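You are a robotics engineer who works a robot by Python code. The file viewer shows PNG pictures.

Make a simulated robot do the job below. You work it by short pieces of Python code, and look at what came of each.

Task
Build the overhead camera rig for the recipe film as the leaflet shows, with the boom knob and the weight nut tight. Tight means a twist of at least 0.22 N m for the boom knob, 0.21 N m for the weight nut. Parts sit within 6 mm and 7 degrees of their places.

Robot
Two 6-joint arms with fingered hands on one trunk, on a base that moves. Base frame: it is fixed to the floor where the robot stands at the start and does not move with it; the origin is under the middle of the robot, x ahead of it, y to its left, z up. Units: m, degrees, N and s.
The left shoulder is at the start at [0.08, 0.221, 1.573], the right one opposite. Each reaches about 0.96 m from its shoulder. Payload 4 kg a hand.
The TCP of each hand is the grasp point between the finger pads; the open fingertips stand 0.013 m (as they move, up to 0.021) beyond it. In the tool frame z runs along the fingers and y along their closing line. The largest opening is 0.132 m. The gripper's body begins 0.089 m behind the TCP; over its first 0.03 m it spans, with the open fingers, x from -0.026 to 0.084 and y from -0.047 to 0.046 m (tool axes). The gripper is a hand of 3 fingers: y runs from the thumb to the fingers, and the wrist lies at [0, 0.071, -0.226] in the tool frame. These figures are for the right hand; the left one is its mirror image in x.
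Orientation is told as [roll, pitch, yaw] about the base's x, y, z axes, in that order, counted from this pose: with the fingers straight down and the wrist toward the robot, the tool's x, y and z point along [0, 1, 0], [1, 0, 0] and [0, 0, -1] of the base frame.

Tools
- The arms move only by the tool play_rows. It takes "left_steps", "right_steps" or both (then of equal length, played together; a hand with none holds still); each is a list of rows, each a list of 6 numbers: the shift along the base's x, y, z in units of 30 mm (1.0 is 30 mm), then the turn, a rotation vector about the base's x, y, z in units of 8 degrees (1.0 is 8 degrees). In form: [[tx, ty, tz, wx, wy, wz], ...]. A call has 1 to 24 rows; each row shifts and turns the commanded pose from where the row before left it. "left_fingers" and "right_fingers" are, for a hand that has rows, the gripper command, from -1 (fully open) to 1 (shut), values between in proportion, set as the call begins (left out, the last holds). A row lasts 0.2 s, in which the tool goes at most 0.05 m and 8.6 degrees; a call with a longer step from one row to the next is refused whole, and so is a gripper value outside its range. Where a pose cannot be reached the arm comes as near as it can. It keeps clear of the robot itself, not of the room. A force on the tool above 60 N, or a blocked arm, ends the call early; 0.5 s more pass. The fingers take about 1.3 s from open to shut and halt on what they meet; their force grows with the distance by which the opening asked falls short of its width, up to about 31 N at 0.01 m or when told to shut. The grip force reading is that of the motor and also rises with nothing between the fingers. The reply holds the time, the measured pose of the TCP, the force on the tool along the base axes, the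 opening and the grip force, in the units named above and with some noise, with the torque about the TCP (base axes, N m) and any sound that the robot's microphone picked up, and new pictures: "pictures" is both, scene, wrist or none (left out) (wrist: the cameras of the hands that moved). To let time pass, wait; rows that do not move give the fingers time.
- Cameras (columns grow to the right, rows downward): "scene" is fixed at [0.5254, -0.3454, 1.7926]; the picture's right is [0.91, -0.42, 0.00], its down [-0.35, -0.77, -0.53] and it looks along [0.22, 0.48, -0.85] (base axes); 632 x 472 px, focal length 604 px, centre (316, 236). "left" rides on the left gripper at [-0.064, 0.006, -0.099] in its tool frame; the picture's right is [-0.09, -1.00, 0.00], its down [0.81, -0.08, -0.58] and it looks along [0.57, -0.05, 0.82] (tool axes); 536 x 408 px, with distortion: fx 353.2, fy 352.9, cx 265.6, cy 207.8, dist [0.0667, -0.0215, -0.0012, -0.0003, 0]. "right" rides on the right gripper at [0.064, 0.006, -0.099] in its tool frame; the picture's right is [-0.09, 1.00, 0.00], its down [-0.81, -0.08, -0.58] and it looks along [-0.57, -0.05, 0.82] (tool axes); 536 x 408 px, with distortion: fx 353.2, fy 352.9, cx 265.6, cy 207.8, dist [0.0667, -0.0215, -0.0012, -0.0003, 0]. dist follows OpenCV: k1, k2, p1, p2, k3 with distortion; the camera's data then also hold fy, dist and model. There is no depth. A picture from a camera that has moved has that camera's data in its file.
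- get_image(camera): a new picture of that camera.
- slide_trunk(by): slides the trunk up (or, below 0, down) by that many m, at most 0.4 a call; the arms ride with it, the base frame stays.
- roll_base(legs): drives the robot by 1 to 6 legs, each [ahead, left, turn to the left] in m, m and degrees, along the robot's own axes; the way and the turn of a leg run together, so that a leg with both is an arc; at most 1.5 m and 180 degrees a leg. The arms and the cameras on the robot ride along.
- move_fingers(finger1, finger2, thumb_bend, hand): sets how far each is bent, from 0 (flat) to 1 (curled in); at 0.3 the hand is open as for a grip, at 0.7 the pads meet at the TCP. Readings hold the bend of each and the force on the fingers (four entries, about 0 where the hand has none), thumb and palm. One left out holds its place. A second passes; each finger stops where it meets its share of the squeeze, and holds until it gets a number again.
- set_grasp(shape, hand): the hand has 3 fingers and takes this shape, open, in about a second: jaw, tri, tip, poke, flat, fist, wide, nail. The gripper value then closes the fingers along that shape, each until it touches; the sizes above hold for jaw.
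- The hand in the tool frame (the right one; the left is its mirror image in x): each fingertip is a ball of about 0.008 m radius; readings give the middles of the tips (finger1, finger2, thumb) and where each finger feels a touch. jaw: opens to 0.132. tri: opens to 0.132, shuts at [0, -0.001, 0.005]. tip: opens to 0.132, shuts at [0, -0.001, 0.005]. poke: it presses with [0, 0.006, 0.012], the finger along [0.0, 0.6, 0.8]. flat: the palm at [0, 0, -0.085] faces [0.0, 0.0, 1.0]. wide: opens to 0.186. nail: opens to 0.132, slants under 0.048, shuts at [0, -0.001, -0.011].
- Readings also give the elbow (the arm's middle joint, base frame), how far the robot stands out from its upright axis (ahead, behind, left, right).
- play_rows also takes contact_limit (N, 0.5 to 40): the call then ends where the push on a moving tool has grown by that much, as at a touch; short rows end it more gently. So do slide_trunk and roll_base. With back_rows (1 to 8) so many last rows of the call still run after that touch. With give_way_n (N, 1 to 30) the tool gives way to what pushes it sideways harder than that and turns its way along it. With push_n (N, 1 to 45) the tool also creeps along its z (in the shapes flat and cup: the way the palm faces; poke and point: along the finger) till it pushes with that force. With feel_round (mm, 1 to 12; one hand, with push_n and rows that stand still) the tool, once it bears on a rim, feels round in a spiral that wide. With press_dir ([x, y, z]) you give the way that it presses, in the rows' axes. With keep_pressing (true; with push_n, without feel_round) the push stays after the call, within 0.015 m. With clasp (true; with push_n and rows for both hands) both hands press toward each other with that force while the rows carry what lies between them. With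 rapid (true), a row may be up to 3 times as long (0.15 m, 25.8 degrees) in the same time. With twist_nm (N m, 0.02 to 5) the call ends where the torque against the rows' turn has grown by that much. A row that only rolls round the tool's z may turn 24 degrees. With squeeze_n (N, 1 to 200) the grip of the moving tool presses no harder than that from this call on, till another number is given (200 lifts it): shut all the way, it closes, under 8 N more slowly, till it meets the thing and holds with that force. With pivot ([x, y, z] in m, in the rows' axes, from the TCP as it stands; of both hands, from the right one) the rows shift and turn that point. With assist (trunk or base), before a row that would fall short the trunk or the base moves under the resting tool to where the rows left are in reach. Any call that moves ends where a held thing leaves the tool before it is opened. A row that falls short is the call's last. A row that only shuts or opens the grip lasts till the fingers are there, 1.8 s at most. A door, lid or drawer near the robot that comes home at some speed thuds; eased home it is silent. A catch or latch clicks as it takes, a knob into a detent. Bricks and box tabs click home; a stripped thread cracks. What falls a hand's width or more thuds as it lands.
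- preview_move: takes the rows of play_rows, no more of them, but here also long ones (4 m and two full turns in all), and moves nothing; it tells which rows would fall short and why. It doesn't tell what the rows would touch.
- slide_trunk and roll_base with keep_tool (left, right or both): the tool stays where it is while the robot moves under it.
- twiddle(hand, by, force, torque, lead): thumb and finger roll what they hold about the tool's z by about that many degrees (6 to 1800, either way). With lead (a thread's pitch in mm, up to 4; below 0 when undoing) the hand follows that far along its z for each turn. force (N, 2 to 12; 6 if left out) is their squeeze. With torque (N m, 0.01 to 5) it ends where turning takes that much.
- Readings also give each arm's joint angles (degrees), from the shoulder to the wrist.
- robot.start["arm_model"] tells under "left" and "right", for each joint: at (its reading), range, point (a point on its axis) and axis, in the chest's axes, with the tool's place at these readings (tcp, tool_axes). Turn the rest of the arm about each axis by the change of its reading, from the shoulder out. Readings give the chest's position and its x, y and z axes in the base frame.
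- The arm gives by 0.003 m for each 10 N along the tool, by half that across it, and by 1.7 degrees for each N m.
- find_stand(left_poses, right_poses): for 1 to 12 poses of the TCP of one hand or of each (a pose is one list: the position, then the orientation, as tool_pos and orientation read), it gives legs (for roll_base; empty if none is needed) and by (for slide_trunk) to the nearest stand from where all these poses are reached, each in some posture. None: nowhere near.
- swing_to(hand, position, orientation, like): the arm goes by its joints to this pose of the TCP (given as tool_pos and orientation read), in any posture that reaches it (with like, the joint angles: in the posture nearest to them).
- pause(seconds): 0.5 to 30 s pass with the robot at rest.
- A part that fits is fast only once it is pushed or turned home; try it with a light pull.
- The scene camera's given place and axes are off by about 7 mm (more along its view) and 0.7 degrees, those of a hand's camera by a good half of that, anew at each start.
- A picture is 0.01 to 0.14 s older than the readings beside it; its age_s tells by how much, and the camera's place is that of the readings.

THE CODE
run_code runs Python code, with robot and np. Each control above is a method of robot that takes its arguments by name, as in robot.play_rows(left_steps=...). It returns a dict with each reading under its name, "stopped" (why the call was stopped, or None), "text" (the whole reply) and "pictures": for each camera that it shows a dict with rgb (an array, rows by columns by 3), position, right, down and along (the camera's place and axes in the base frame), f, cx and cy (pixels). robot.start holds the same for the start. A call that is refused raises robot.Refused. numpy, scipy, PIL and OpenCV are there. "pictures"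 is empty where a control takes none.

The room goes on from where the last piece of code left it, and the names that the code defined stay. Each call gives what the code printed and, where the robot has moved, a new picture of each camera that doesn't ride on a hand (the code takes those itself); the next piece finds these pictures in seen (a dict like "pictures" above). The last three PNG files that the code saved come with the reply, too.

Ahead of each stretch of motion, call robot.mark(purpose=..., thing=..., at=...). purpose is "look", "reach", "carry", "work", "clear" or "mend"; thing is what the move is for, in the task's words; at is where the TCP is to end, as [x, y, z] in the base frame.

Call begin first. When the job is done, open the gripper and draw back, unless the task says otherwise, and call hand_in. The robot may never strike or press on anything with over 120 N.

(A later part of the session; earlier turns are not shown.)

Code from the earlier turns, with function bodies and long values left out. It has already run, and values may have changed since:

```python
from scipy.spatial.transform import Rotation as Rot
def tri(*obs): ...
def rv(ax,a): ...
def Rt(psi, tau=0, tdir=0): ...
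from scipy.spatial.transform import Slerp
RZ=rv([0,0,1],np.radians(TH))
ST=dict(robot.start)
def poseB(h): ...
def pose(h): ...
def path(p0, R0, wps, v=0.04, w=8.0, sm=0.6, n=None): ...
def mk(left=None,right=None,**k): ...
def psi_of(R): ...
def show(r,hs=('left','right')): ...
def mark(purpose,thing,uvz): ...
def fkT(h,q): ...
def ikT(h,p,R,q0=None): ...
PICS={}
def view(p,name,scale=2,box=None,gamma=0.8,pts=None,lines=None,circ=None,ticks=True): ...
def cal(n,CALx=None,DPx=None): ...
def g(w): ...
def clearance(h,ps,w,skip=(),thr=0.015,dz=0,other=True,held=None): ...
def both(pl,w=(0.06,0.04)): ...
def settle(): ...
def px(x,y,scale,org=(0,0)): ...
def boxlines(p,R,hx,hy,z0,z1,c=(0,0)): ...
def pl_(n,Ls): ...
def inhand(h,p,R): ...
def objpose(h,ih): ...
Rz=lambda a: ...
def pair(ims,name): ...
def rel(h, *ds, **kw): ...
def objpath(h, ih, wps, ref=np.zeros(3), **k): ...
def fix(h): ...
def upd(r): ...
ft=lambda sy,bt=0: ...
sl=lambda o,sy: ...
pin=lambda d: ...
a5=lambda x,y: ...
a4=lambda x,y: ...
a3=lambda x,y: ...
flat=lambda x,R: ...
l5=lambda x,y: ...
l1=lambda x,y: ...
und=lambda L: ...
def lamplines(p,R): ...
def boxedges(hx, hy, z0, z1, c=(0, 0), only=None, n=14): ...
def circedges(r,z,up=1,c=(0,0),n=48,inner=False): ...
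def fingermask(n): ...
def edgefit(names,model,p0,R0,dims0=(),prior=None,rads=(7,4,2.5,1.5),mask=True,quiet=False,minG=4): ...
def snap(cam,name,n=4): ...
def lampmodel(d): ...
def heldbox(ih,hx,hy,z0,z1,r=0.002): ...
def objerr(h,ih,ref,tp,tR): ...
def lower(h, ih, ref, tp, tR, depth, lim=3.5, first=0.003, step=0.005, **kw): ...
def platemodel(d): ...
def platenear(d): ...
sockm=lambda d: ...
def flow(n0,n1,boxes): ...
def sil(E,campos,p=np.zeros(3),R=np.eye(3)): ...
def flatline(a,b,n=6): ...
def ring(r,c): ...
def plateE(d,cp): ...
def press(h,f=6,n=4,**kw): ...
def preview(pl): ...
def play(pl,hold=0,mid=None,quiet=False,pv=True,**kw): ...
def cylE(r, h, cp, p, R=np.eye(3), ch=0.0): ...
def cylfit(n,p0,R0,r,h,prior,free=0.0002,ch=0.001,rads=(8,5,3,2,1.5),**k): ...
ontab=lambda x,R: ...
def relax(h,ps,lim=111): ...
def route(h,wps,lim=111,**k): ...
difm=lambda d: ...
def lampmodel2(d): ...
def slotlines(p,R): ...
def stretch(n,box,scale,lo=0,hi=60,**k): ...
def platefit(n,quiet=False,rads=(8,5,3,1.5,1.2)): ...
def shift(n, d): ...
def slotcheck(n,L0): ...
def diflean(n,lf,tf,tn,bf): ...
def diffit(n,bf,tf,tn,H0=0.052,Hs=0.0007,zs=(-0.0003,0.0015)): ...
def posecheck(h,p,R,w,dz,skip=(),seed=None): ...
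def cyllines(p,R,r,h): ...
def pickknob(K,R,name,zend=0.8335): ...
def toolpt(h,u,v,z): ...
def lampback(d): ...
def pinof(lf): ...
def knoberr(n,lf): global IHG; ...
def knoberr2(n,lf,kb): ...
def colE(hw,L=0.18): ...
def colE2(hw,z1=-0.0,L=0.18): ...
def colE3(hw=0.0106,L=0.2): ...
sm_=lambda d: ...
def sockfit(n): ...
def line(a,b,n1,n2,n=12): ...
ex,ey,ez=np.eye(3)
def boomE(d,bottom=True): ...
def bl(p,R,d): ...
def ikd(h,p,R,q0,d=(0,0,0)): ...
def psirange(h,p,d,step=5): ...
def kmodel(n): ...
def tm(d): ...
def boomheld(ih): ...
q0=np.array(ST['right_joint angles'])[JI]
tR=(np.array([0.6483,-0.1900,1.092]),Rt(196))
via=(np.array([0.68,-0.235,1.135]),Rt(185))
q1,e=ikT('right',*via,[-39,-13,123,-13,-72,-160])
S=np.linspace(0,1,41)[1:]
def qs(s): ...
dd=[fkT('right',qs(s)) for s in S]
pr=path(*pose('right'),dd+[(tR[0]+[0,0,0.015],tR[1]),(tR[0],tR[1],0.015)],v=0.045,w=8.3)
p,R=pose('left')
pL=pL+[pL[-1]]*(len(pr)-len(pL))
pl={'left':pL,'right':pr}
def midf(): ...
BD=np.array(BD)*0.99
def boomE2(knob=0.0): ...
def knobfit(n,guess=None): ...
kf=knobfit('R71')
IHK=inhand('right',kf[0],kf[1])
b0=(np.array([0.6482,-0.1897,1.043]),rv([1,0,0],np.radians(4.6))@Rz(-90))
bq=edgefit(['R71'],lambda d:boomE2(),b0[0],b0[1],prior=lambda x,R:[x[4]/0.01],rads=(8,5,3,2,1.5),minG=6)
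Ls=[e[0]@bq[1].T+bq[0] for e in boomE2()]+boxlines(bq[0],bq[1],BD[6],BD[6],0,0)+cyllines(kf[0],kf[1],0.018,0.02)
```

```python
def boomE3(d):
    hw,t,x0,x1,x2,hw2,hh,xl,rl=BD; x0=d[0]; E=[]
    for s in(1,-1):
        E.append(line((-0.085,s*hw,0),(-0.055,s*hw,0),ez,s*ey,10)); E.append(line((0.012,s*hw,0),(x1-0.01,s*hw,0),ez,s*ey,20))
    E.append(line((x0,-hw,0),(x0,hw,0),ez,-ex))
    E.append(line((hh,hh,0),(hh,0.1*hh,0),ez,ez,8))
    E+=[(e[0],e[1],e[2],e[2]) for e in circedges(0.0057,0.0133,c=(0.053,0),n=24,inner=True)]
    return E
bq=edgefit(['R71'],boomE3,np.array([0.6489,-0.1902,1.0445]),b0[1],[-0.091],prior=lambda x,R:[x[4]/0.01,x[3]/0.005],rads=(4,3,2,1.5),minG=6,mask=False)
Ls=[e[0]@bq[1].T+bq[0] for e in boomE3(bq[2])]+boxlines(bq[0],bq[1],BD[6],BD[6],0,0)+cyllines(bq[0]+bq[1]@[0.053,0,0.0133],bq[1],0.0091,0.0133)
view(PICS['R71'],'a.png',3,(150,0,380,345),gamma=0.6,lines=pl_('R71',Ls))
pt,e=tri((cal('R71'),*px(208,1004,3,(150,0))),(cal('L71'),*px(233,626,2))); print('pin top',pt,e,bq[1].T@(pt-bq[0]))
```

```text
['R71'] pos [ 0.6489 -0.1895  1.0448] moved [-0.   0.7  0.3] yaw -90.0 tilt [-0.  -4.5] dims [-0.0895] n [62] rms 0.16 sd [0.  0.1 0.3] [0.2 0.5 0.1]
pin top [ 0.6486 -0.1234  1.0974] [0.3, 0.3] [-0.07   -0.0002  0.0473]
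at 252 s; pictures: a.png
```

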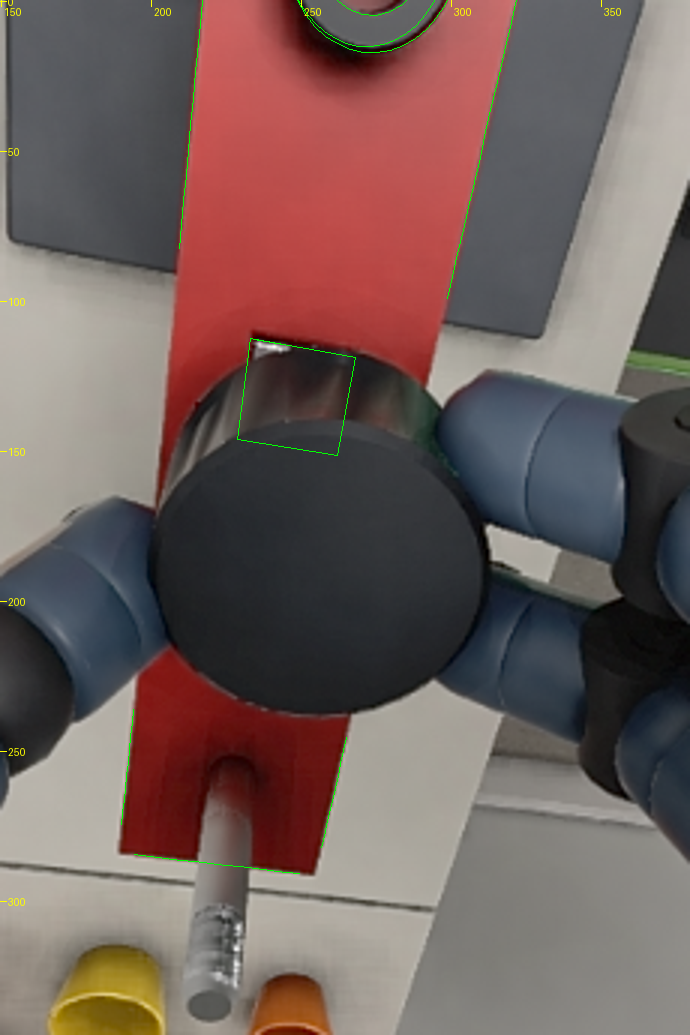

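```python
STUD=np.array([0.6489,-0.1894,1.060])
kb=np.array([0,0,-0.02])
pl=objpath('right',IHK,[(STUD+[0,0,0.005],Rz(0.1))],kb,v=0.005)
r=play(pl,hold=1,quiet=True); settle()
snap('right','R72',6)
kf=knobfit('R72')
bq=edgefit(['R72'],lambda d:boomE3([-0.0895]),bq[0],bq[1],prior=lambda x,R:[x[4]/0.01,x[3]/0.003],rads=(4,3,2,1.5),minG=6,mask=False)
print('knob bottom - hole',((kf[0]+kf[1]@kb-bq[0])*1000).round(1))
Ls=[e[0]@bq[1].T+bq[0] for e in boomE3([-0.0895])]+cyllines(kf[0],kf[1],0.018,0.02)
view(PICS['R72'],'a.png',3,(150,0,380,345),gamma=0.6,lines=pl_('R72',Ls))
```

```text
['R72'] pos [ 0.6492 -0.1917  1.0853] moved [-0.  -0.1  0. ] yaw 0.0 tilt [0.1 0.1] dims [0.018 0.02 ] n [33] rms 0.22 sd [0.1 0.3 0.5] [0.6 0.5 0.1]
['R72'] pos [ 0.648  -0.1897  1.0446] moved [-0.9 -0.3 -0.1] yaw -90.0 tilt [-0.1 -4.6] dims [] n [63] rms 0.16 sd [0.  0.1 0.2] [0.1 0.3 0.1]
knob bottom - hole [ 1.2 -2.  20.7]
at 254 s; pictures: scene, a.png
```

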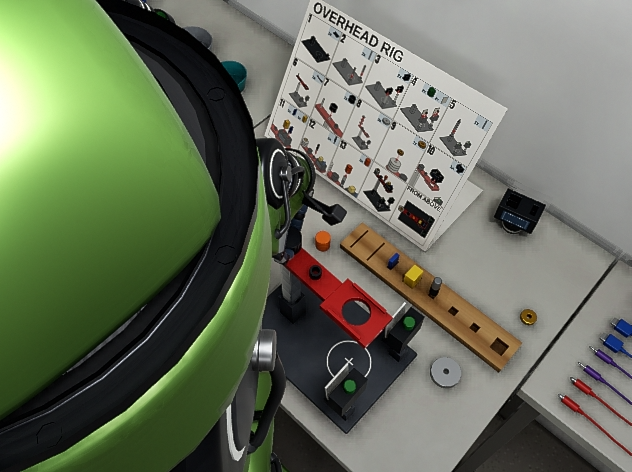

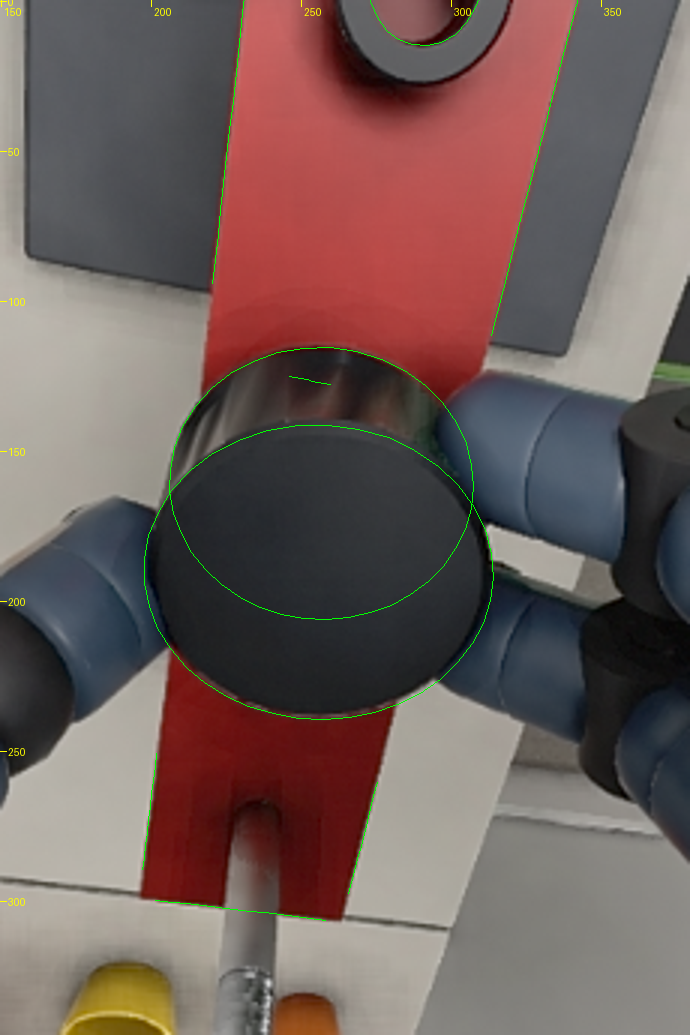

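```python
IHK=inhand('right',kf[0],kf[1])
p0=pose('right')[0].copy()
r=rel('right',(-0.0011,0.0024,-0.001),(0,0,0),*[(0,0,-0.0015)]*10,contact_limit=3)
print((pose('right')[0]-p0)*1000)
snap('right','R73',6); snap('left','L73',6)
kf=knobfit('R73')
bq=edgefit(['R73'],lambda d:boomE3([-0.0895]),bq[0],bq[1],prior=lambda x,R:[x[4]/0.01,x[3]/0.003],rads=(4,3,2,1.5),minG=6,mask=False)
print('knob bottom - hole',((kf[0]+kf[1]@kb-bq[0])*1000).round(1))
Ls=[e[0]@bq[1].T+bq[0] for e in boomE3([-0.0895])]+cyllines(kf[0],kf[1],0.018,0.02)
pair([view(PICS['R73'],None,2,(150,0,380,345),gamma=0.6,lines=pl_('R73',Ls)),view(PICS['L73'],None,6,(60,230,180,345),gamma=0.6)],'a.png')
```

```text
STOPPED: stopped in row 7 (right hand): the force on the tool changed by as much as was asked; the commanded pose now lies on the row's line, as far along as the tool got
t=256.0 right uvz [ 0.6492 -0.1861  1.0783] psi -163.9 z [ 0.005 -0.    -1.   ] F [-0.2 -0.  -0.8] M [-0.04 -0.02  0.  ] w 0.0284 gf 21.9 ff [11.2, 8.6, 0.0, 0.0, 19.5, 0.1] q [ -41  -12  125  -17  -76 -156]
  > right joints allow a turn about the tool's z of: [70.0, -10.0]
  > stopped in row 7 (right hand): the force on the tool changed by as much as was asked; the commanded pose now lies on the row's line, as far along as the tool got
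  > right_touch: [[0.011, 0.0171, 0.0043], [-0.0086, 0.0141, 0.003], [0.0016, -0.0152, 0.0028]]
[-1.2231  3.8468 -2.9354]
['R73'] pos [ 0.6479 -0.188   1.0825] moved [-0.1 -0.1  0.2] yaw 0.1 tilt [0.1 0.1] dims [0.018 0.02 ] n [33] rms 0.25 sd [0.1 0.3 0.5] [0.6 0.5 0.1]
['R73'] pos [ 0.6483 -0.1889  1.0449] moved [0.4 0.8 0.3] yaw -89.9 tilt [-0.1 -4.6] dims [] n [52] rms 0.18 sd [0.  0.4 0.3] [0.2 0.5 0.1]
knob bottom - hole [-0.5  0.9 17.6]
at 256 s; pictures: scene, a.png
```

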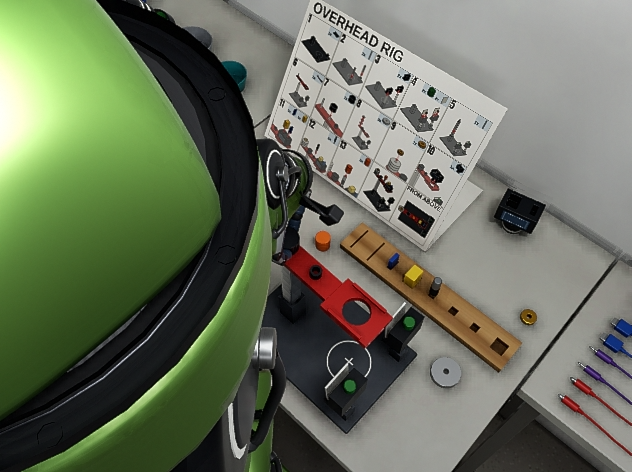

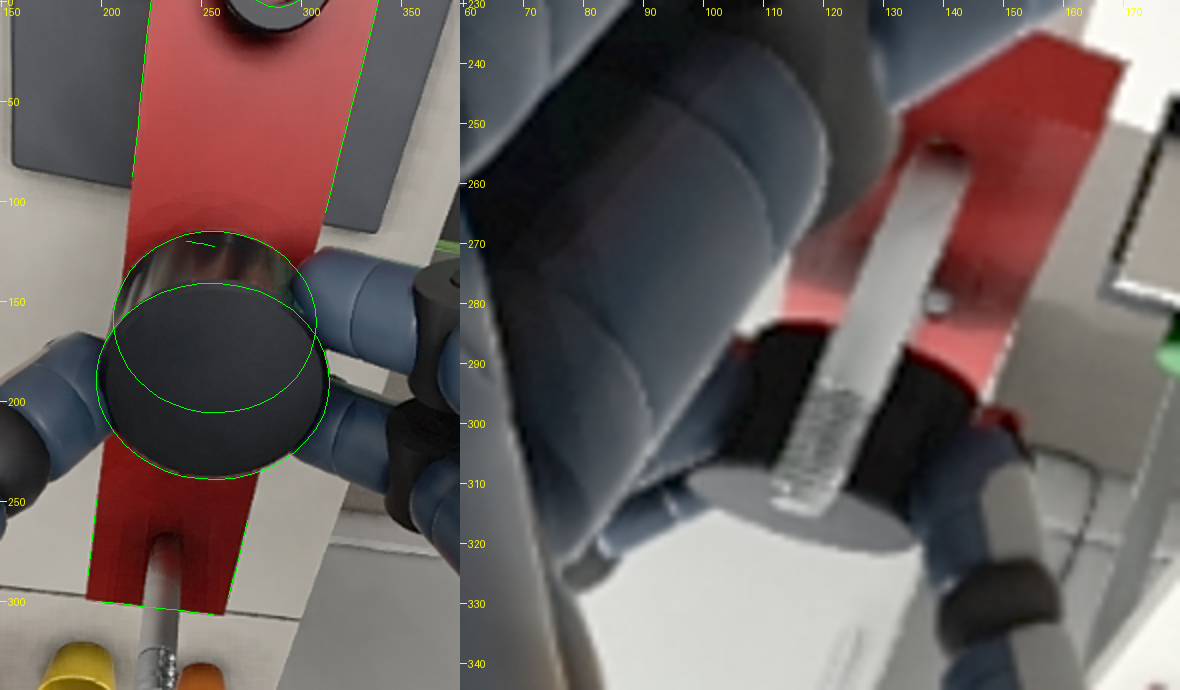

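```python
mark('work','boom knob',(0.6488,-0.187,1.065))
p0=pose('right')[0].copy()
r=upd(robot.play_rows(right_steps=[[0]*6]*2,push_n=7,feel_round=3)); show(r,['right']); print(r['text'][:600])
print((pose('right')[0]-p0)*1000)
snap('right','R74',6); snap('left','L74',6)
kf=knobfit('R74')
bq=edgefit(['R74'],lambda d:boomE3([-0.0895]),bq[0],bq[1],prior=lambda x,R:[x[4]/0.01,x[3]/0.003],rads=(8,5,3,2,1.5),minG=6,mask=False)
print('knob bottom - hole',((kf[0]+kf[1]@kb-bq[0])*1000).round(1))
Ls=[e[0]@bq[1].T+bq[0] for e in boomE3([-0.0895])]+cyllines(kf[0],kf[1],0.018,0.02)
pair([view(PICS['R74'],None,2,(150,0,380,345),gamma=0.6,lines=pl_('R74',Ls)),view(PICS['L74'],None,6,(60,230,180,345),gamma=0.6)],'a.png')
```

```text
STOPPED: stopped in row 2 (right hand): it sank and bears again, or is held from two sides; the commanded pose is now the measured one
t=261.7 right uvz [ 0.6509 -0.1875  1.0679] psi -163.9 z [-0.029 -0.027 -0.999] F [-0.9 -1.1  2. ] M [-0.04 -0.01 -0.04] w 0.0284 gf 21.8 ff [12.7, 9.1, 0.0, 0.1, 21.0, 0.1] q [ -40  -11  123  -16  -77 -157]
  > right joints allow a turn about the tool's z of: [70.0, -10.0]
  > the right tool went since the first touch: [0.0013, -0.0011, -0.0095]
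  > stopped in row 2 (right hand): it sank and bears again, or is held from two sides; the commanded pose is now the measured one
  > right_touch: [[0.011, 0.0176, 0.0036], [-0.0087, 0.0135, 0.0035], [0.0012, -0.0153, 0.0026]]
t: 261.7
left_tool_pos: [0.6106, 0.3218, 1.1081]
left_orientation: [16.9, -6.2, -139.0]
left_force: [-0.4, -0.1, -1.0]
left_mean force: [-0.11, 0.08, 0.02]
left_ft_torque: [-0.02, 0.03, 0.03]
left_grip_width: 0.0649
left_grip_force: 0.1
left_shape: jaw
left_bend: [0.5, 0.5, 0.5]
left_finger forces: [0.0, 0.0, 0.1, 0.0, 0.0, 0.1]
left_fingertips: [[-0.0118, 0.0401, 0.0054], [0.0115, 0.0402, 0.0051], [-0.0003, -0.0419, 0.003]]
left_joint angles: [14.7, -13.2, 0.0, 130.9, 10.8, -82.1, -167.2]
left_elbow: [0.2739, 0.149, 1.2049]
right_tool_pos: [0.6723, 0.0706, 1.068]
right_orientation: [1.0, -2.1
[  1.7754  -1.4667 -10.4157]
['R74'] pos [ 0.65   -0.1897  1.0727] moved [ 0.1 -0.5  0.7] yaw 0.1 tilt [2.1 1.6] dims [0.018 0.02 ] n [32] rms 0.23 sd [0.1 0.3 0.5] [0.6 0.5 0.1]
['R74'] pos [ 0.6491 -0.1891  1.0445] moved [ 0.8 -0.1 -0.4] yaw -89.9 tilt [-0.  -4.6] dims [] n [66] rms 0.17 sd [0.  0.1 0.2] [0.1 0.3 0. ]
knob bottom - hole [ 0.2 -1.2  8.2]
at 262 s; pictures: scene, a.png
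```

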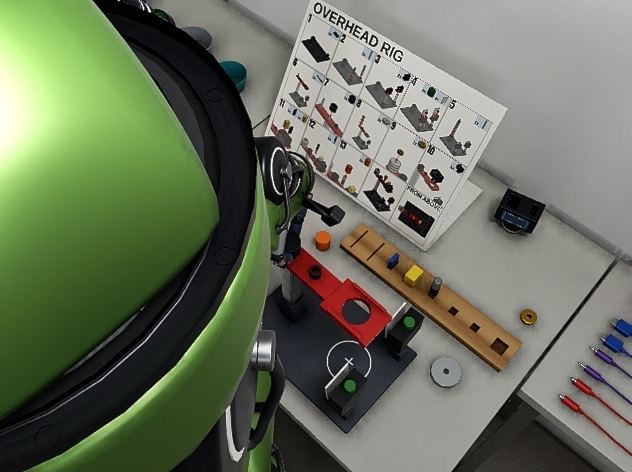

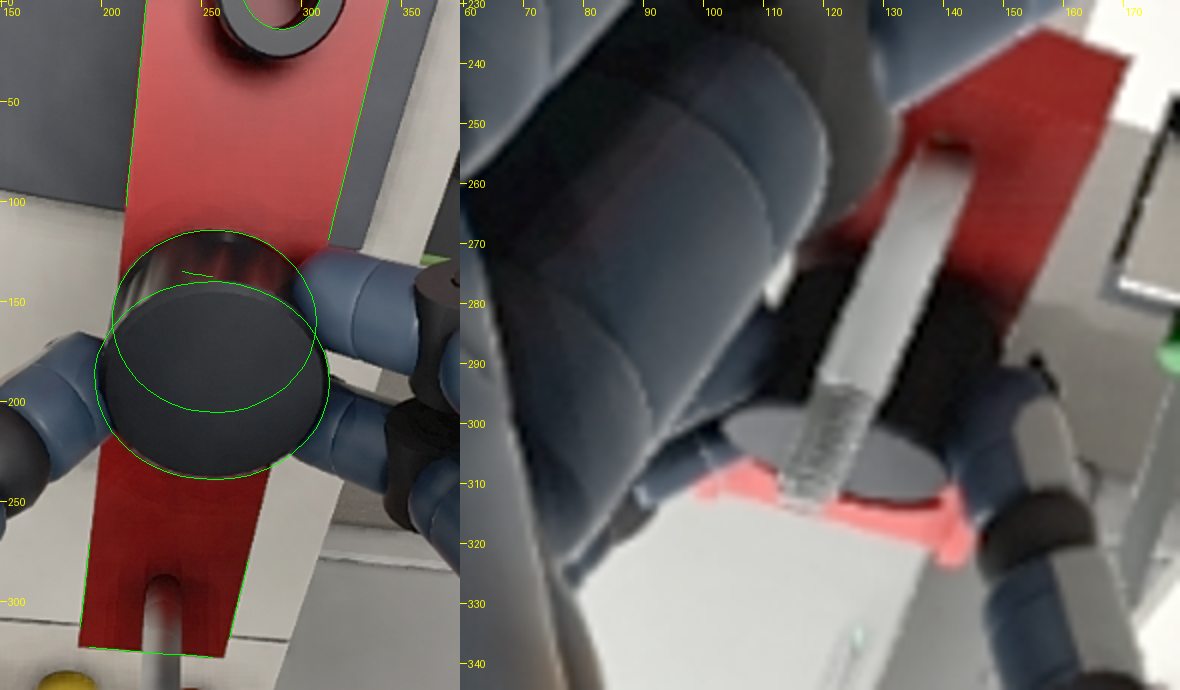

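```python
IHK=inhand('right',kf[0],kf[1]); print(IHK[0]*1000)
p,R=objpose('right',IHK); kbw=p+R@kb; print(kbw)
t,S=pose('right')
kloc=S.T@(kbw-t)
ps=[]
for i,a in enumerate([196,190,182,174,166,158,150,142,135]):
    Sn=Rt(a); ps.append((kbw-Sn@kloc,Sn))
clearance('right',ps,0.03,thr=0.03,skip=('col','stud'))
r=play({'right':ps},push_n=3,press_dir=[0,0,-1])
snap('right','R75',6); snap('left','L75',6)
kf=knobfit('R75')
bq=edgefit(['R75'],lambda d:boomE3([-0.0895]),bq[0],bq[1],prior=lambda x,R:[x[4]/0.01,x[3]/0.003],rads=(8,5,3,2,1.5),minG=6,mask=True)
print('knob bottom - hole',((kf[0]+kf[1]@kb-bq[0])*1000).round(1))
Ls=[e[0]@bq[1].T+bq[0] for e in boomE3([-0.0895])]+cyllines(kf[0],kf[1],0.018,0.02)
pair([view(PICS['R75'],None,1.7,gamma=0.6,lines=pl_('R75',Ls)),view(PICS['L75'],None,6,(60,230,180,345),gamma=0.6)],'a.png')
```

```text
[ 1.9438  1.6297 -4.6875]
[ 0.6493 -0.1903  1.0527]
right 9 rows; short: [] qmin [ -46  -12  114  -42 -107 -157] qmax [ -40   -2  123  -16  -74 -103] | near: {'boom': (12, 0, 'finger'), 'bhold': (21, 8, 'finger'), 'bpin': (16, 8, 'finger')}
t=264.0 right uvz [ 0.6504 -0.1898  1.0668] psi 135.2 z [-0.001  0.004 -1.   ] F [-0.5  0.2  1.7] M [0.08 0.1  0.04] w 0.0284 gf 21.9 ff [12.9, 8.3, 0.0, 0.0, 21.4, 0.0] q [ -47   -3  115  -42 -108 -103]
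  > right joints allow a turn about the tool's z of: [10.0, -70.0]
  > right_touch: [[0.0118, 0.0159, 0.0041], [-0.0094, 0.0145, 0.004], [0.001, -0.0157, 0.0019]]
['R75'] pos [ 0.6474 -0.1903  1.0724] moved [-0.5 -0.3  0.9] yaw -60.8 tilt [ 0.4 -0.7] dims [0.018 0.02 ] n [32] rms 0.24 sd [0.3 0.2 0.4] [0.5 0.6 0.1]
['R75'] pos [ 0.6484 -0.1896  1.0437] moved [-0.7 -0.5 -0.8] yaw -90.1 tilt [ 0.3 -4.6] dims [] n [69] rms 0.31 sd [0.1 0.1 0.3] [0.2 0.3 0.1]
knob bottom - hole [-1.1 -0.4  8.7]
at 264 s; pictures: scene, a.png
```

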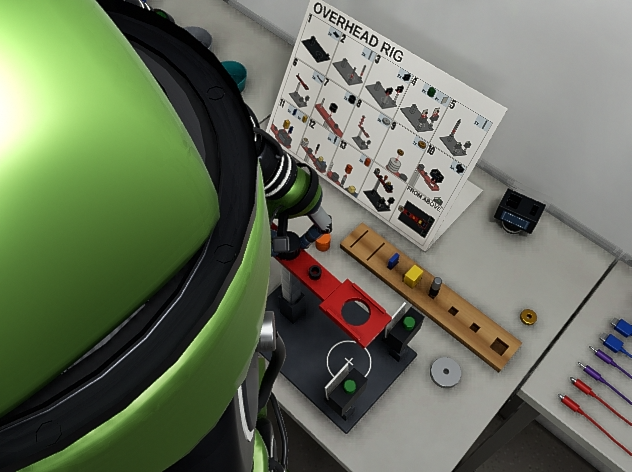

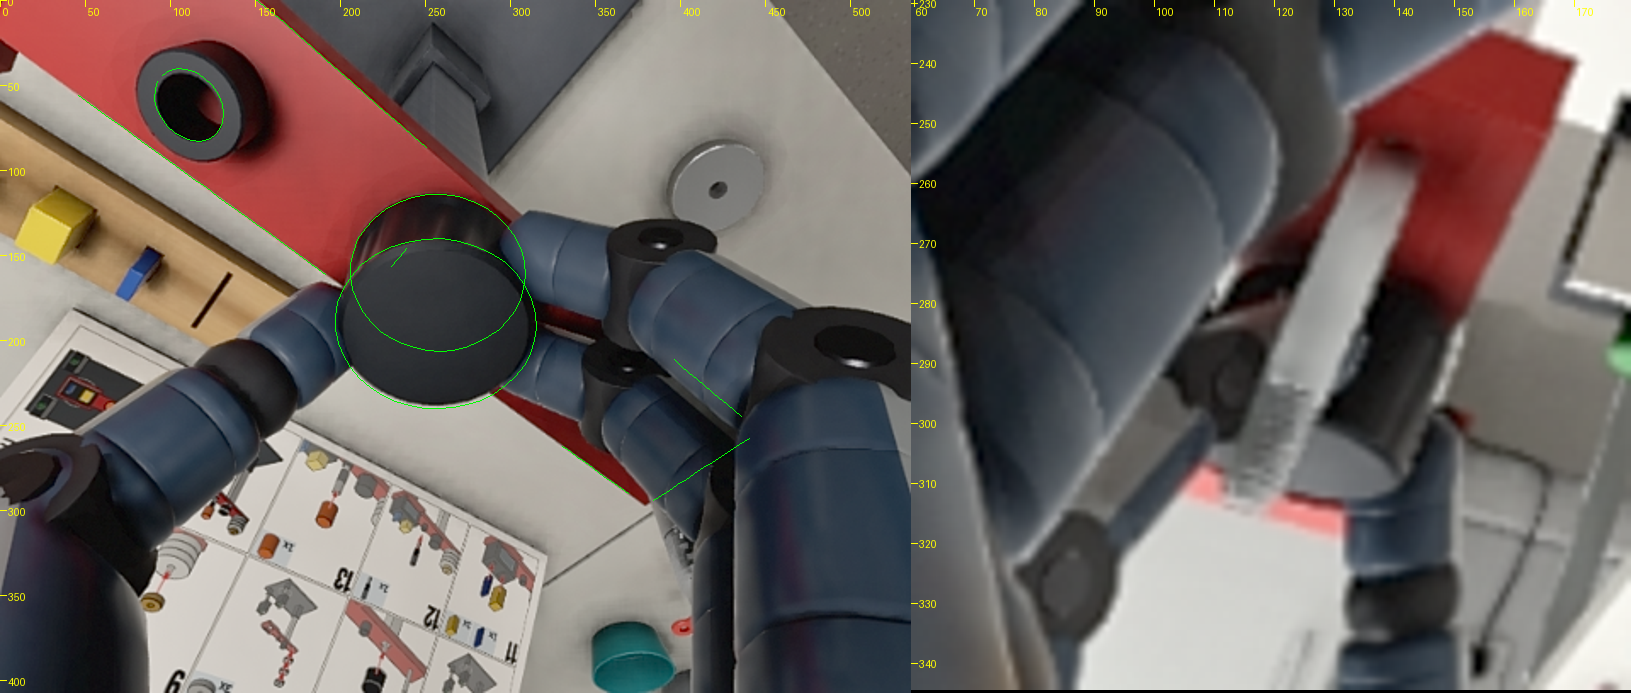

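```python
r=upd(robot.set_grasp(shape='tip',hand='right')); show(r,['right']); print(ST['right_fingertips'],ST['right_bend'],ST['right_shape'])
snap('right','R76',8); snap('left','L76',6)
def knobfit2(n,p0,r=0.018):
    return cylfit(n,p0,np.eye(3),r,0.02,lambda x,R:[x[3]/0.01,x[4]/0.01],free=0.0001,rads=(6,4,2.5,1.5),mask=True)
kf=knobfit2('R76',kf[0])
bq=edgefit(['R76'],lambda d:boomE3([-0.0895]),bq[0],bq[1],prior=lambda x,R:[x[4]/0.01,x[3]/0.003],rads=(5,3,2,1.5),minG=6,mask=True)
print('knob bottom - hole',((kf[0]+kf[1]@kb-bq[0])*1000).round(1), inhand('right',kf[0],kf[1])[0]*1000)
Ls=[e[0]@bq[1].T+bq[0] for e in boomE3([-0.0895])]+cyllines(kf[0],kf[1],0.018,0.02)
pair([view(PICS['R76'],None,1.7,gamma=0.6,lines=pl_('R76',Ls)),view(PICS['L76'],None,6,(60,230,180,345),gamma=0.6)],'a.png')
view(PICS['R60'],'b.png',8,(180,0,270,80),gamma=0.8)
```

```text
t=264.9 right uvz [ 0.6503 -0.1886  1.0669] psi 135.1 z [-0.001  0.001 -1.   ] F [ 0.1 -0.4  0.2] M [ 0.01 -0.   -0.01] w 0.1288 gf 0.0 ff [0.0, 0.0, 0.1, 0.0, 0.0, 0.0] q [ -47   -3  115  -42 -108 -103]
[[0.0118, 0.0671, 0.0065], [-0.0121, 0.0711, 0.0058], [-0.0006, -0.0714, 0.0052]] [0.34, 0.32, 0.31] tip
['R76'] pos [ 0.6475 -0.1894  1.0731] moved [0.1 0.9 0.7] yaw -0.0 tilt [-0. -0.] dims [0.018 0.02 ] n [59] rms 0.33 sd [0.3 0.2 0.5] [0.4 0.5 0.1]
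['R76'] pos [ 0.6484 -0.1887  1.0443] moved [-0.   0.9  0.6] yaw -89.8 tilt [ 0.4 -4.5] dims [] n [87] rms 0.28 sd [0.1 0.1 0.2] [0.1 0.2 0.1]
knob bottom - hole [-0.9 -0.7  8.8] [ 2.5476  1.3651 -6.2063]
at 265 s; pictures: scene, a.png, b.png
```

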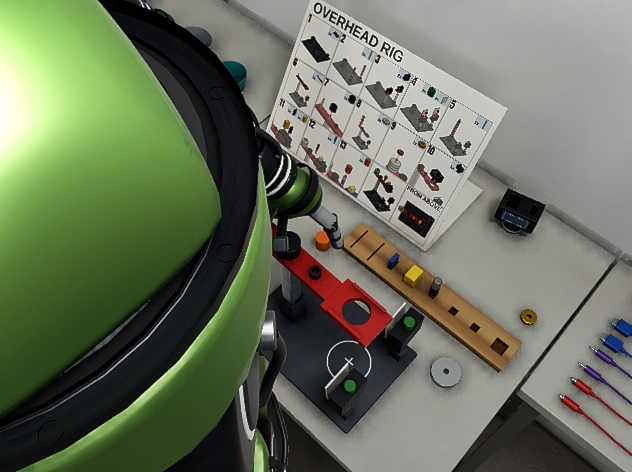

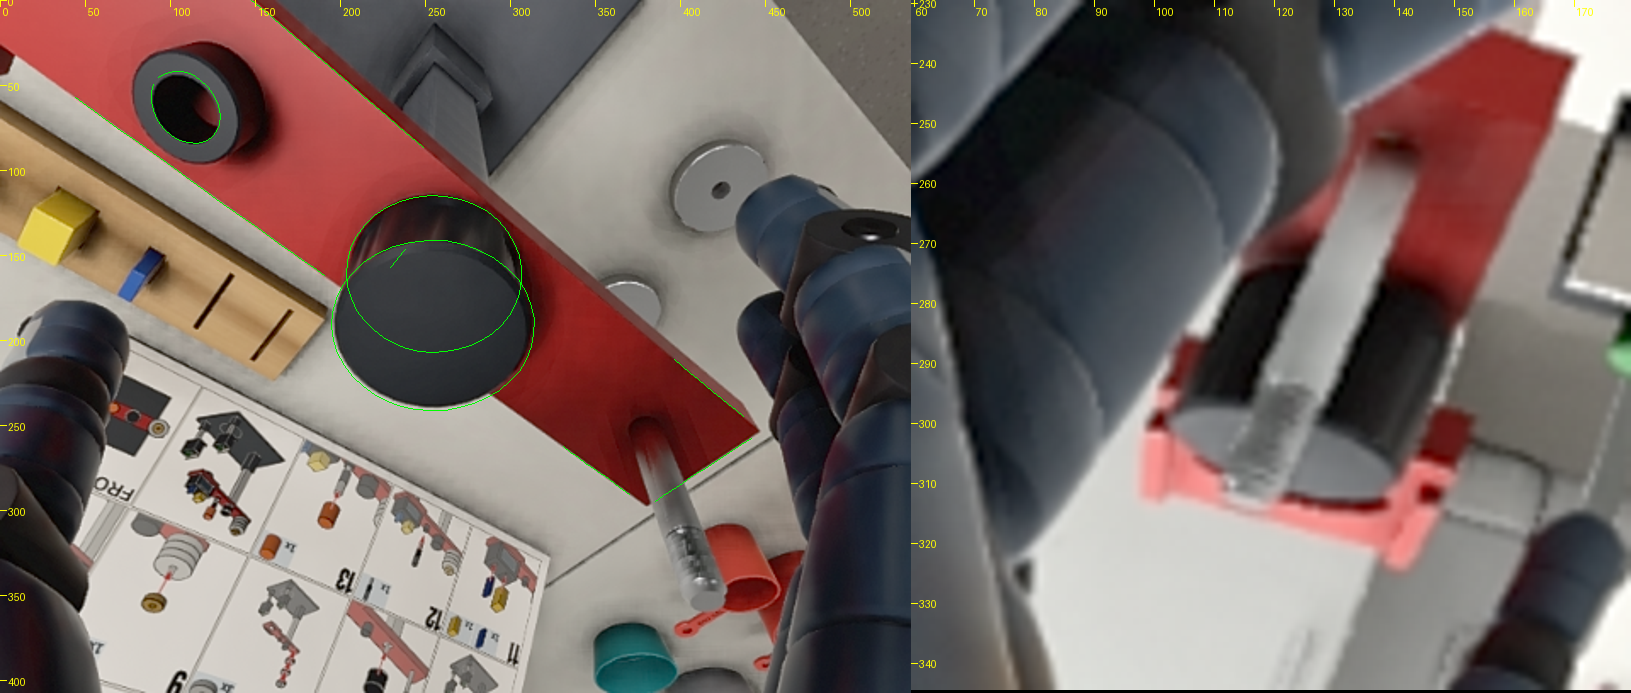

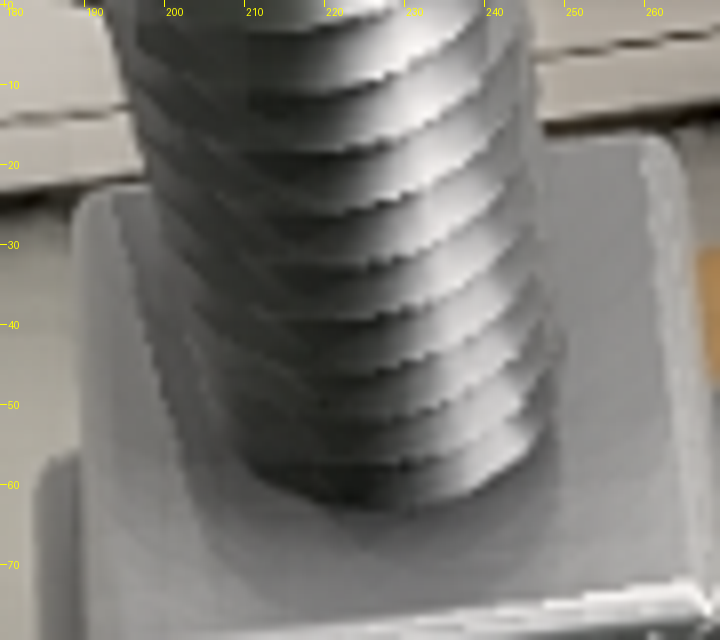

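```python
AX=np.array([0.6483,-0.1888,1.0685])
pl=mk(right=[(AX,Rt(198))],w=8.3,sm=0.4)
r=play(pl,right_fingers=g(0.044),hold=1)
snap('right','R77',6)
try:
    r=upd(robot.twiddle(hand='right',by=360,lead=1.5,torque=0.15)); show(r,['right']); print([l for l in r['text'].split('\n') if not l.startswith(('left_','right_'))])
except robot.Refused as e: print('refused',e)
snap('right','R78',6); snap('left','L78',6)
pair([view(PICS['R78'],None,1.7,gamma=0.6),view(PICS['L78'],None,6,(60,230,180,345),gamma=0.6)],'a.png')
```

```text
t=267.4 right uvz [ 0.6487 -0.1902  1.0682] psi -161.9 z [ 0.002  0.003 -1.   ] F [ 0.   0.3 -0.6] M [-0.02 -0.01  0.03] w 0.0438 gf 0.1 ff [0.1, 0.1, 0.0, 0.1, 0.1, 0.1] q [ -40  -13  124  -15  -74 -159]
  > right joints allow a turn about the tool's z of: [70.0, -10.0]
t=327.6 right uvz [ 0.6487 -0.1901  1.066 ] psi 148.3 z [-0.002  0.031 -1.   ] F [ 0.  -0.4 -0.1] M [-0.01  0.04  0.01] w 0.0374 gf 0.0 ff [0.0, 0.1, 0.1, 0.0, 0.1, 0.0] q [ -46   -6  118  -38  -98 -112]
  > fingers rolled: 290.0
  > strokes: 9
['t: 327.6', 'trunk travel left (down, up): [-0.831, 0.009]', 'robot x, y, heading: [0.3241, -0.0549, 22.5]', 'stands out: [0.483, 0.29, 0.362, 0.321]', 'chest position: [0.3265, -0.0578, 1.5778]', 'chest axes: [[0.9247, 0.3807, -0.0012], [-0.3807, 0.9247, -0.0004], [0.0009, 0.0009, 1.0]]', 'fingers rolled: 290.0', 'strokes: 9']
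at 328 s; pictures: scene, a.png
```

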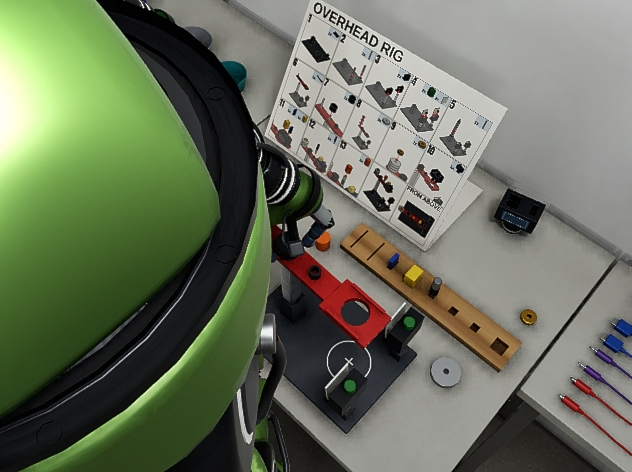

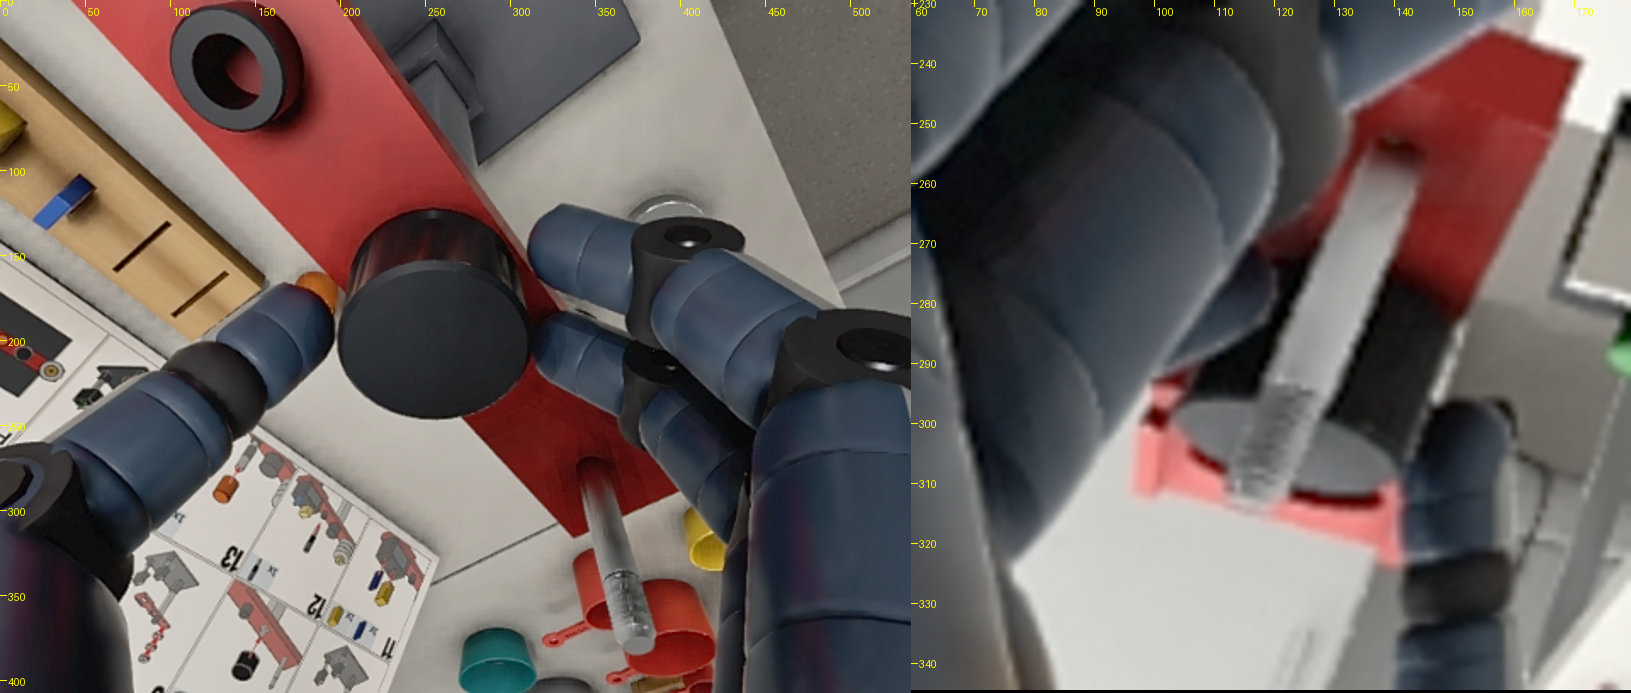

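```python
print([l for l in r['text'].split('\n')][-8:]); print(r['stopped'])
def kgap(n,p0=None):
    global bq
    b=edgefit([n],lambda d:boomE3([-0.0895]),bq[0],bq[1],prior=lambda x,R:[x[4]/0.01,x[3]/0.01],rads=(6,4,3,2,1.5),minG=6,mask=True,quiet=True)
    ax=b[0]+[0,0.0002,0]
    k=cylfit(n,np.r_[ax[:2],1.071 if p0 is None else p0],np.eye(3),0.0177,0.02,lambda x,R:[x[3]/0.003,x[4]/0.003,(x[0]-ax[0])/0.0001,(x[1]-ax[1])/0.0001],free=0.002,rads=(6,4,2.5,1.5),mask=True,quiet=True)
    print(n,'hole',b[0],'sag %.1f roll %.1f'%(np.degrees(-b[1][1,2]),np.degrees(b[1][0,2])),'knob top',k[0],'dims',k[2],'top-hole mm %.1f'%((k[0][2]-b[0][2])*1000))
    return b,k
for n in('R76','R77','R78'): b,k=kgap(n)
# left camera: shift of the knob's top disc against the pin's top
from scipy.ndimage import shift as nshift
def disc(n):
    a=PICS[n]['rgb'][285:320,100:145].mean(2); 
    return a
pair([view(PICS[n],None,10,(95,280,150,320),gamma=0.7) for n in('L76','L78')],'a.png')
```

```text
['right_elbow: [0.4806, -0.2339, 1.2004]', 'trunk travel left (down, up): [-0.831, 0.009]', 'robot x, y, heading: [0.3241, -0.0549, 22.5]', 'stands out: [0.483, 0.29, 0.362, 0.321]', 'chest position: [0.3265, -0.0578, 1.5778]', 'chest axes: [[0.9247, 0.3807, -0.0012], [-0.3807, 0.9247, -0.0004], [0.0009, 0.0009, 1.0]]', 'fingers rolled: 290.0', 'strokes: 9']
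None
R76 hole [ 0.6484 -0.1887  1.0444] sag 4.4 roll 0.5 knob top [ 0.6485 -0.1886  1.0718] dims [0.018  0.0223] top-hole mm 27.3
R77 hole [ 0.6474 -0.1892  1.0448] sag 4.5 roll 0.1 knob top [ 0.6475 -0.189   1.0711] dims [0.0182 0.0218] top-hole mm 26.3
R78 hole [ 0.6483 -0.1883  1.0456] sag 4.6 roll 0.4 knob top [ 0.6484 -0.1882  1.0717] dims [0.018  0.0226] top-hole mm 26.1
at 328 s; pictures: a.png
```

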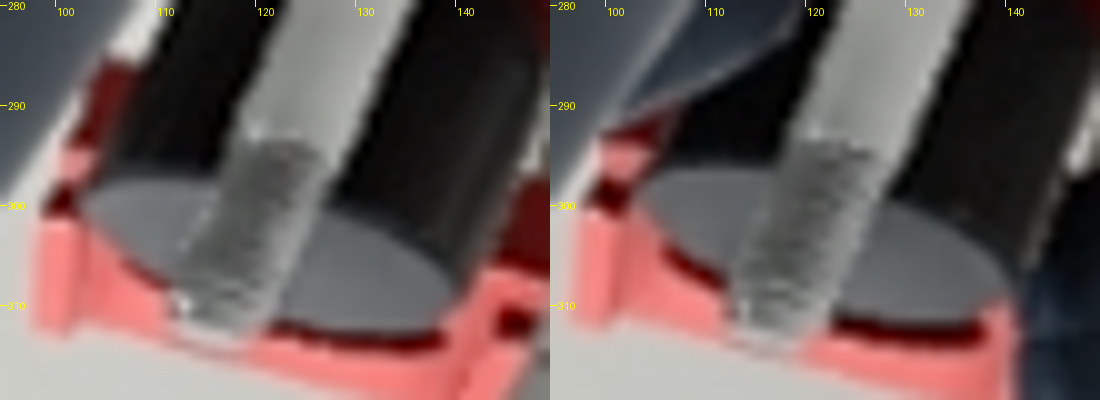

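```python
print(ST['right_fingertips'],ST['right_bend'])
def wind(h,AX,ps,w,hold=0):
    # open, and turn back onto the axis
    p,R=pose(h); a0=psi_of(R)%360; n=int(np.ceil(abs(ps-a0)/8.4))
    rot=Slerp([0,1],Rot.from_matrix([R,Rt(ps)]))
    S=np.arange(1,n+1)/n
    pl={h:[(p+(AX-p)*min(1,2*s),rot(s).as_matrix()) for s in S]}
    return play(pl,quiet=True,pv=False,hold=hold,**{h+'_fingers':g(w)})
def roll(h,degs,fing,**kw):
    z=poseB(h)[1][:,2]
    rows=[[0]*6]+[[0,0,0]+[float(x) for x in z*d/8] for d in degs]
    return upd(robot.play_rows(**{h+'_steps':rows,h+'_fingers':fing},**kw))
AX=np.array([0.6483,-0.1888,1.066])
r=wind('right',AX,200,0.043); show(r,['right'])
r=roll('right',[10,16,18,16,10],1,squeeze_n=12,twist_nm=0.15); show(r,['right']); print(ST['right_fingertips'])
```

```text
[[0.0113, 0.0261, 0.0055], [-0.0122, 0.0277, 0.0055], [0.0, -0.028, 0.0038]] [0.58, 0.58, 0.59]
t=329.5 right uvz [ 0.6486 -0.1883  1.065 ] psi -160.0 z [ 0.004  0.005 -1.   ] F [ 0.1 -0.2  0.2] M [ 0.01 -0.    0.01] w 0.0413 gf 0.0 ff [0.1, 0.0, 0.1, 0.1, 0.0, 0.0] q [ -39  -13  124  -13  -72 -161]
  > right joints allow a turn about the tool's z of: [70.0, -10.0]
t=332.1 right uvz [ 0.6483 -0.1907  1.0638] psi 129.9 z [-0.004  0.    -1.   ] F [ 1.  -1.2  0. ] M [-0.03 -0.01  0.03] w 0.0278 gf 12.0 ff [5.2, 6.0, 0.0, 0.0, 12.1, 0.0] q [ -47   -2  114  -43 -111  -99]
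  > right joints allow a turn about the tool's z of: [0.0, -80.0]
  > right_touch: [[0.0085, 0.0152, 0.006], [-0.0096, 0.0146, 0.0054], [-0.0002, -0.0167, 0.0041]]
[[0.0119, 0.021, 0.0042], [-0.0128, 0.0211, 0.0049], [0.0002, -0.0234, 0.004]]
at 332 s; pictures: scene
```

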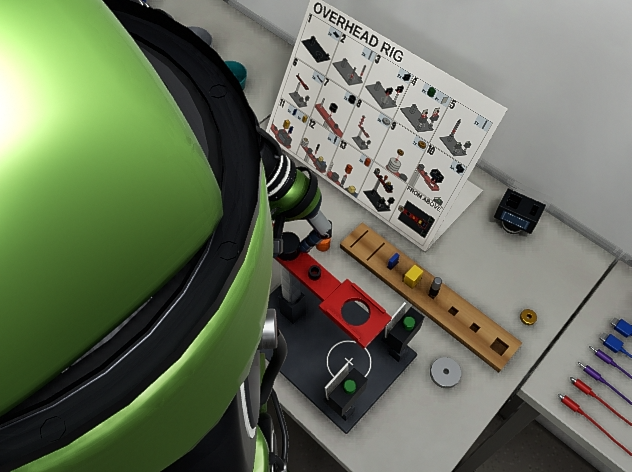

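```python
def strokes(h,n,w,sq=12,lim=0.12,degs=(10,16,18,16,10),dz=0):
    tot=0
    for i in range(n):
        r=roll(h,[-d for d in degs[::-1]],g(w))
        if r.get('stopped'): show(r,[h]); return False
        pa=pose(h)[0].copy(); a0=psi_of(pose(h)[1])
        r=roll(h,degs,1,squeeze_n=sq,twist_nm=lim); a1=psi_of(pose(h)[1]); tot+=(a0-a1)%360
        F=RZ.T@np.array(ST[h+'_force']); print(i,ST['t'],pa,pose(h)[0],round(a0%360),round(a1%360),'F',F.round(1),'M',ST[h+'_ft_torque'],'gf',ST[h+'_grip_force'])
        if r.get('stopped') or np.linalg.norm(F)>6: show(r,[h]); return False
    print('total',tot); return True
ok=strokes('right',8,0.043)
snap('right','R79',6); snap('left','L79',6)
b,k=kgap('R79',1.069)
pair([view(PICS[n],None,10,(95,270,150,320),gamma=0.7) for n in('L78','L79')],'a.png')
```

```text
0 337.3 [ 0.65  -0.188  1.065] [ 0.65   -0.189   1.0642] 200 130 F [ 1.3 -1.5 -0.7] M [0.01, -0.05, 0.04] gf 12.4
1 342.5 [ 0.6474 -0.1894  1.0649] [ 0.6489 -0.1887  1.0648] 200 130 F [ 2.5 -0.9 -0.4] M [0.0, 0.01, 0.04] gf 12.0
2 348.1 [ 0.6488 -0.188   1.0644] [ 0.6485 -0.1896  1.0645] 200 130 F [ 1.3 -1.  -0.2] M [0.0, -0.01, 0.04] gf 12.1
3 353.7 [ 0.6494 -0.1888  1.0639] [ 0.6487 -0.1892  1.0646] 200 130 F [ 2.5  0.4 -0.6] M [0.01, 0.05, 0.04] gf 12.0
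4 358.9 [ 0.6482 -0.189   1.0649] [ 0.6502 -0.1891  1.0663] 200 130 F [ 3.2 -1.5  1.1] M [0.02, 0.02, 0.06] gf 12.4
5 364.0 [ 0.6487 -0.1879  1.0648] [ 0.6489 -0.1886  1.0637] 200 130 F [ 3.2 -0.2 -0.3] M [0.01, -0.04, 0.04] gf 12.0
6 368.9 [ 0.6488 -0.1874  1.0653] [ 0.6492 -0.188   1.0643] 200 130 F [2.5 1.6 1.2] M [0.03, -0.01, 0.02] gf 11.3
7 374.0 [ 0.6478 -0.1888  1.0655] [ 0.6493 -0.1873  1.0639] 200 130 F [ 2.7 -1.2 -3.6] M [0.0, 0.01, 0.04] gf 12.6
total 560.9941454368002
R79 hole [ 0.6495 -0.188   1.0447] sag 4.5 roll 0.5 knob top [ 0.6496 -0.1878  1.0682] dims [0.018  0.0222] top-hole mm 23.5
at 374 s; pictures: scene, a.png
```

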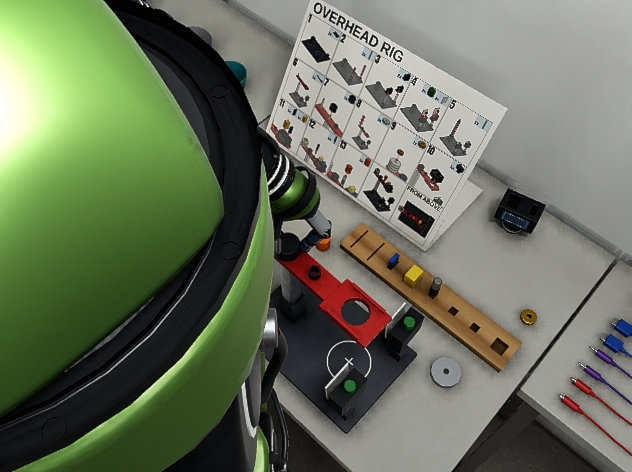

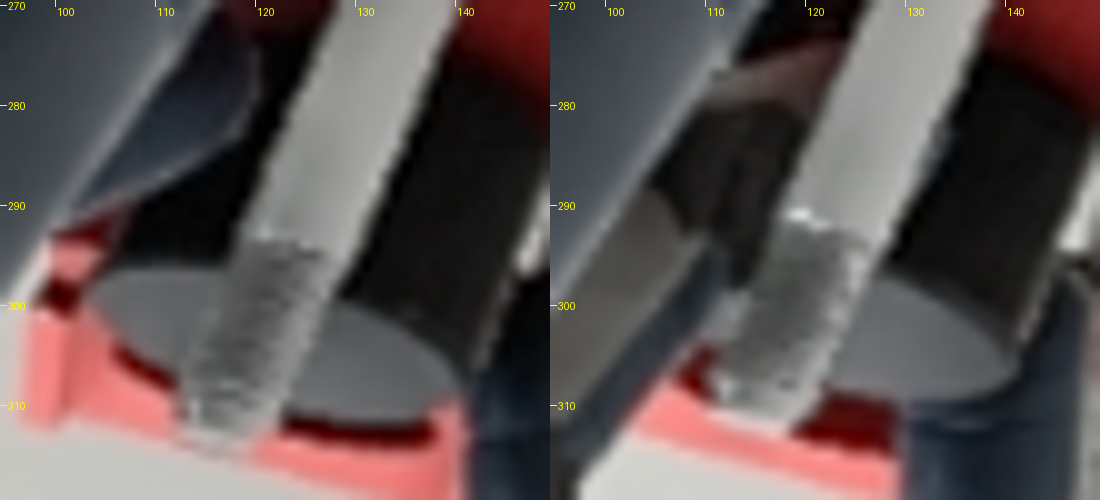

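```python
ok=strokes('right',5,0.043,sq=14,lim=0.12)
snap('right','R80',6); snap('left','L80',6)
b,k=kgap('R80',1.067)
pair([view(PICS['R80'],None,1.7,gamma=0.6),view(PICS['L80'],None,6,(60,230,180,345),gamma=0.6)],'a.png')
```

```text
0 379.3 [ 0.6503 -0.1873  1.0658] [ 0.6497 -0.1896  1.066 ] 200 130 F [ 4.3  0.2 -0.6] M [0.07, 0.02, 0.0] gf 13.8
1 384.1 [ 0.6499 -0.1875  1.0657] [ 0.6484 -0.19    1.0638] 200 130 F [-0.4 -1.2  0. ] M [0.02, 0.08, 0.04] gf 13.5
2 388.9 [ 0.6506 -0.1881  1.0656] [ 0.6483 -0.1869  1.0637] 200 130 F [0.8 0.2 0.9] M [0.0, 0.09, 0.06] gf 13.5
3 394.6 [ 0.6488 -0.1887  1.0656] [ 0.6491 -0.1902  1.066 ] 200 130 F [ 0.8 -0.9 -1.8] M [0.05, 0.02, 0.05] gf 14.4
4 400.7 [ 0.6468 -0.1892  1.0639] [ 0.6494 -0.1891  1.0647] 200 130 F [ 0.  0. -3.] M [0.03, 0.1, 0.07] gf 13.7
total 349.58948277511143
R80 hole [ 0.6481 -0.1872  1.0462] sag 4.3 roll 0.4 knob top [ 0.6481 -0.1871  1.0677] dims [0.0184 0.0215] top-hole mm 21.5
at 401 s; pictures: scene, a.png
```

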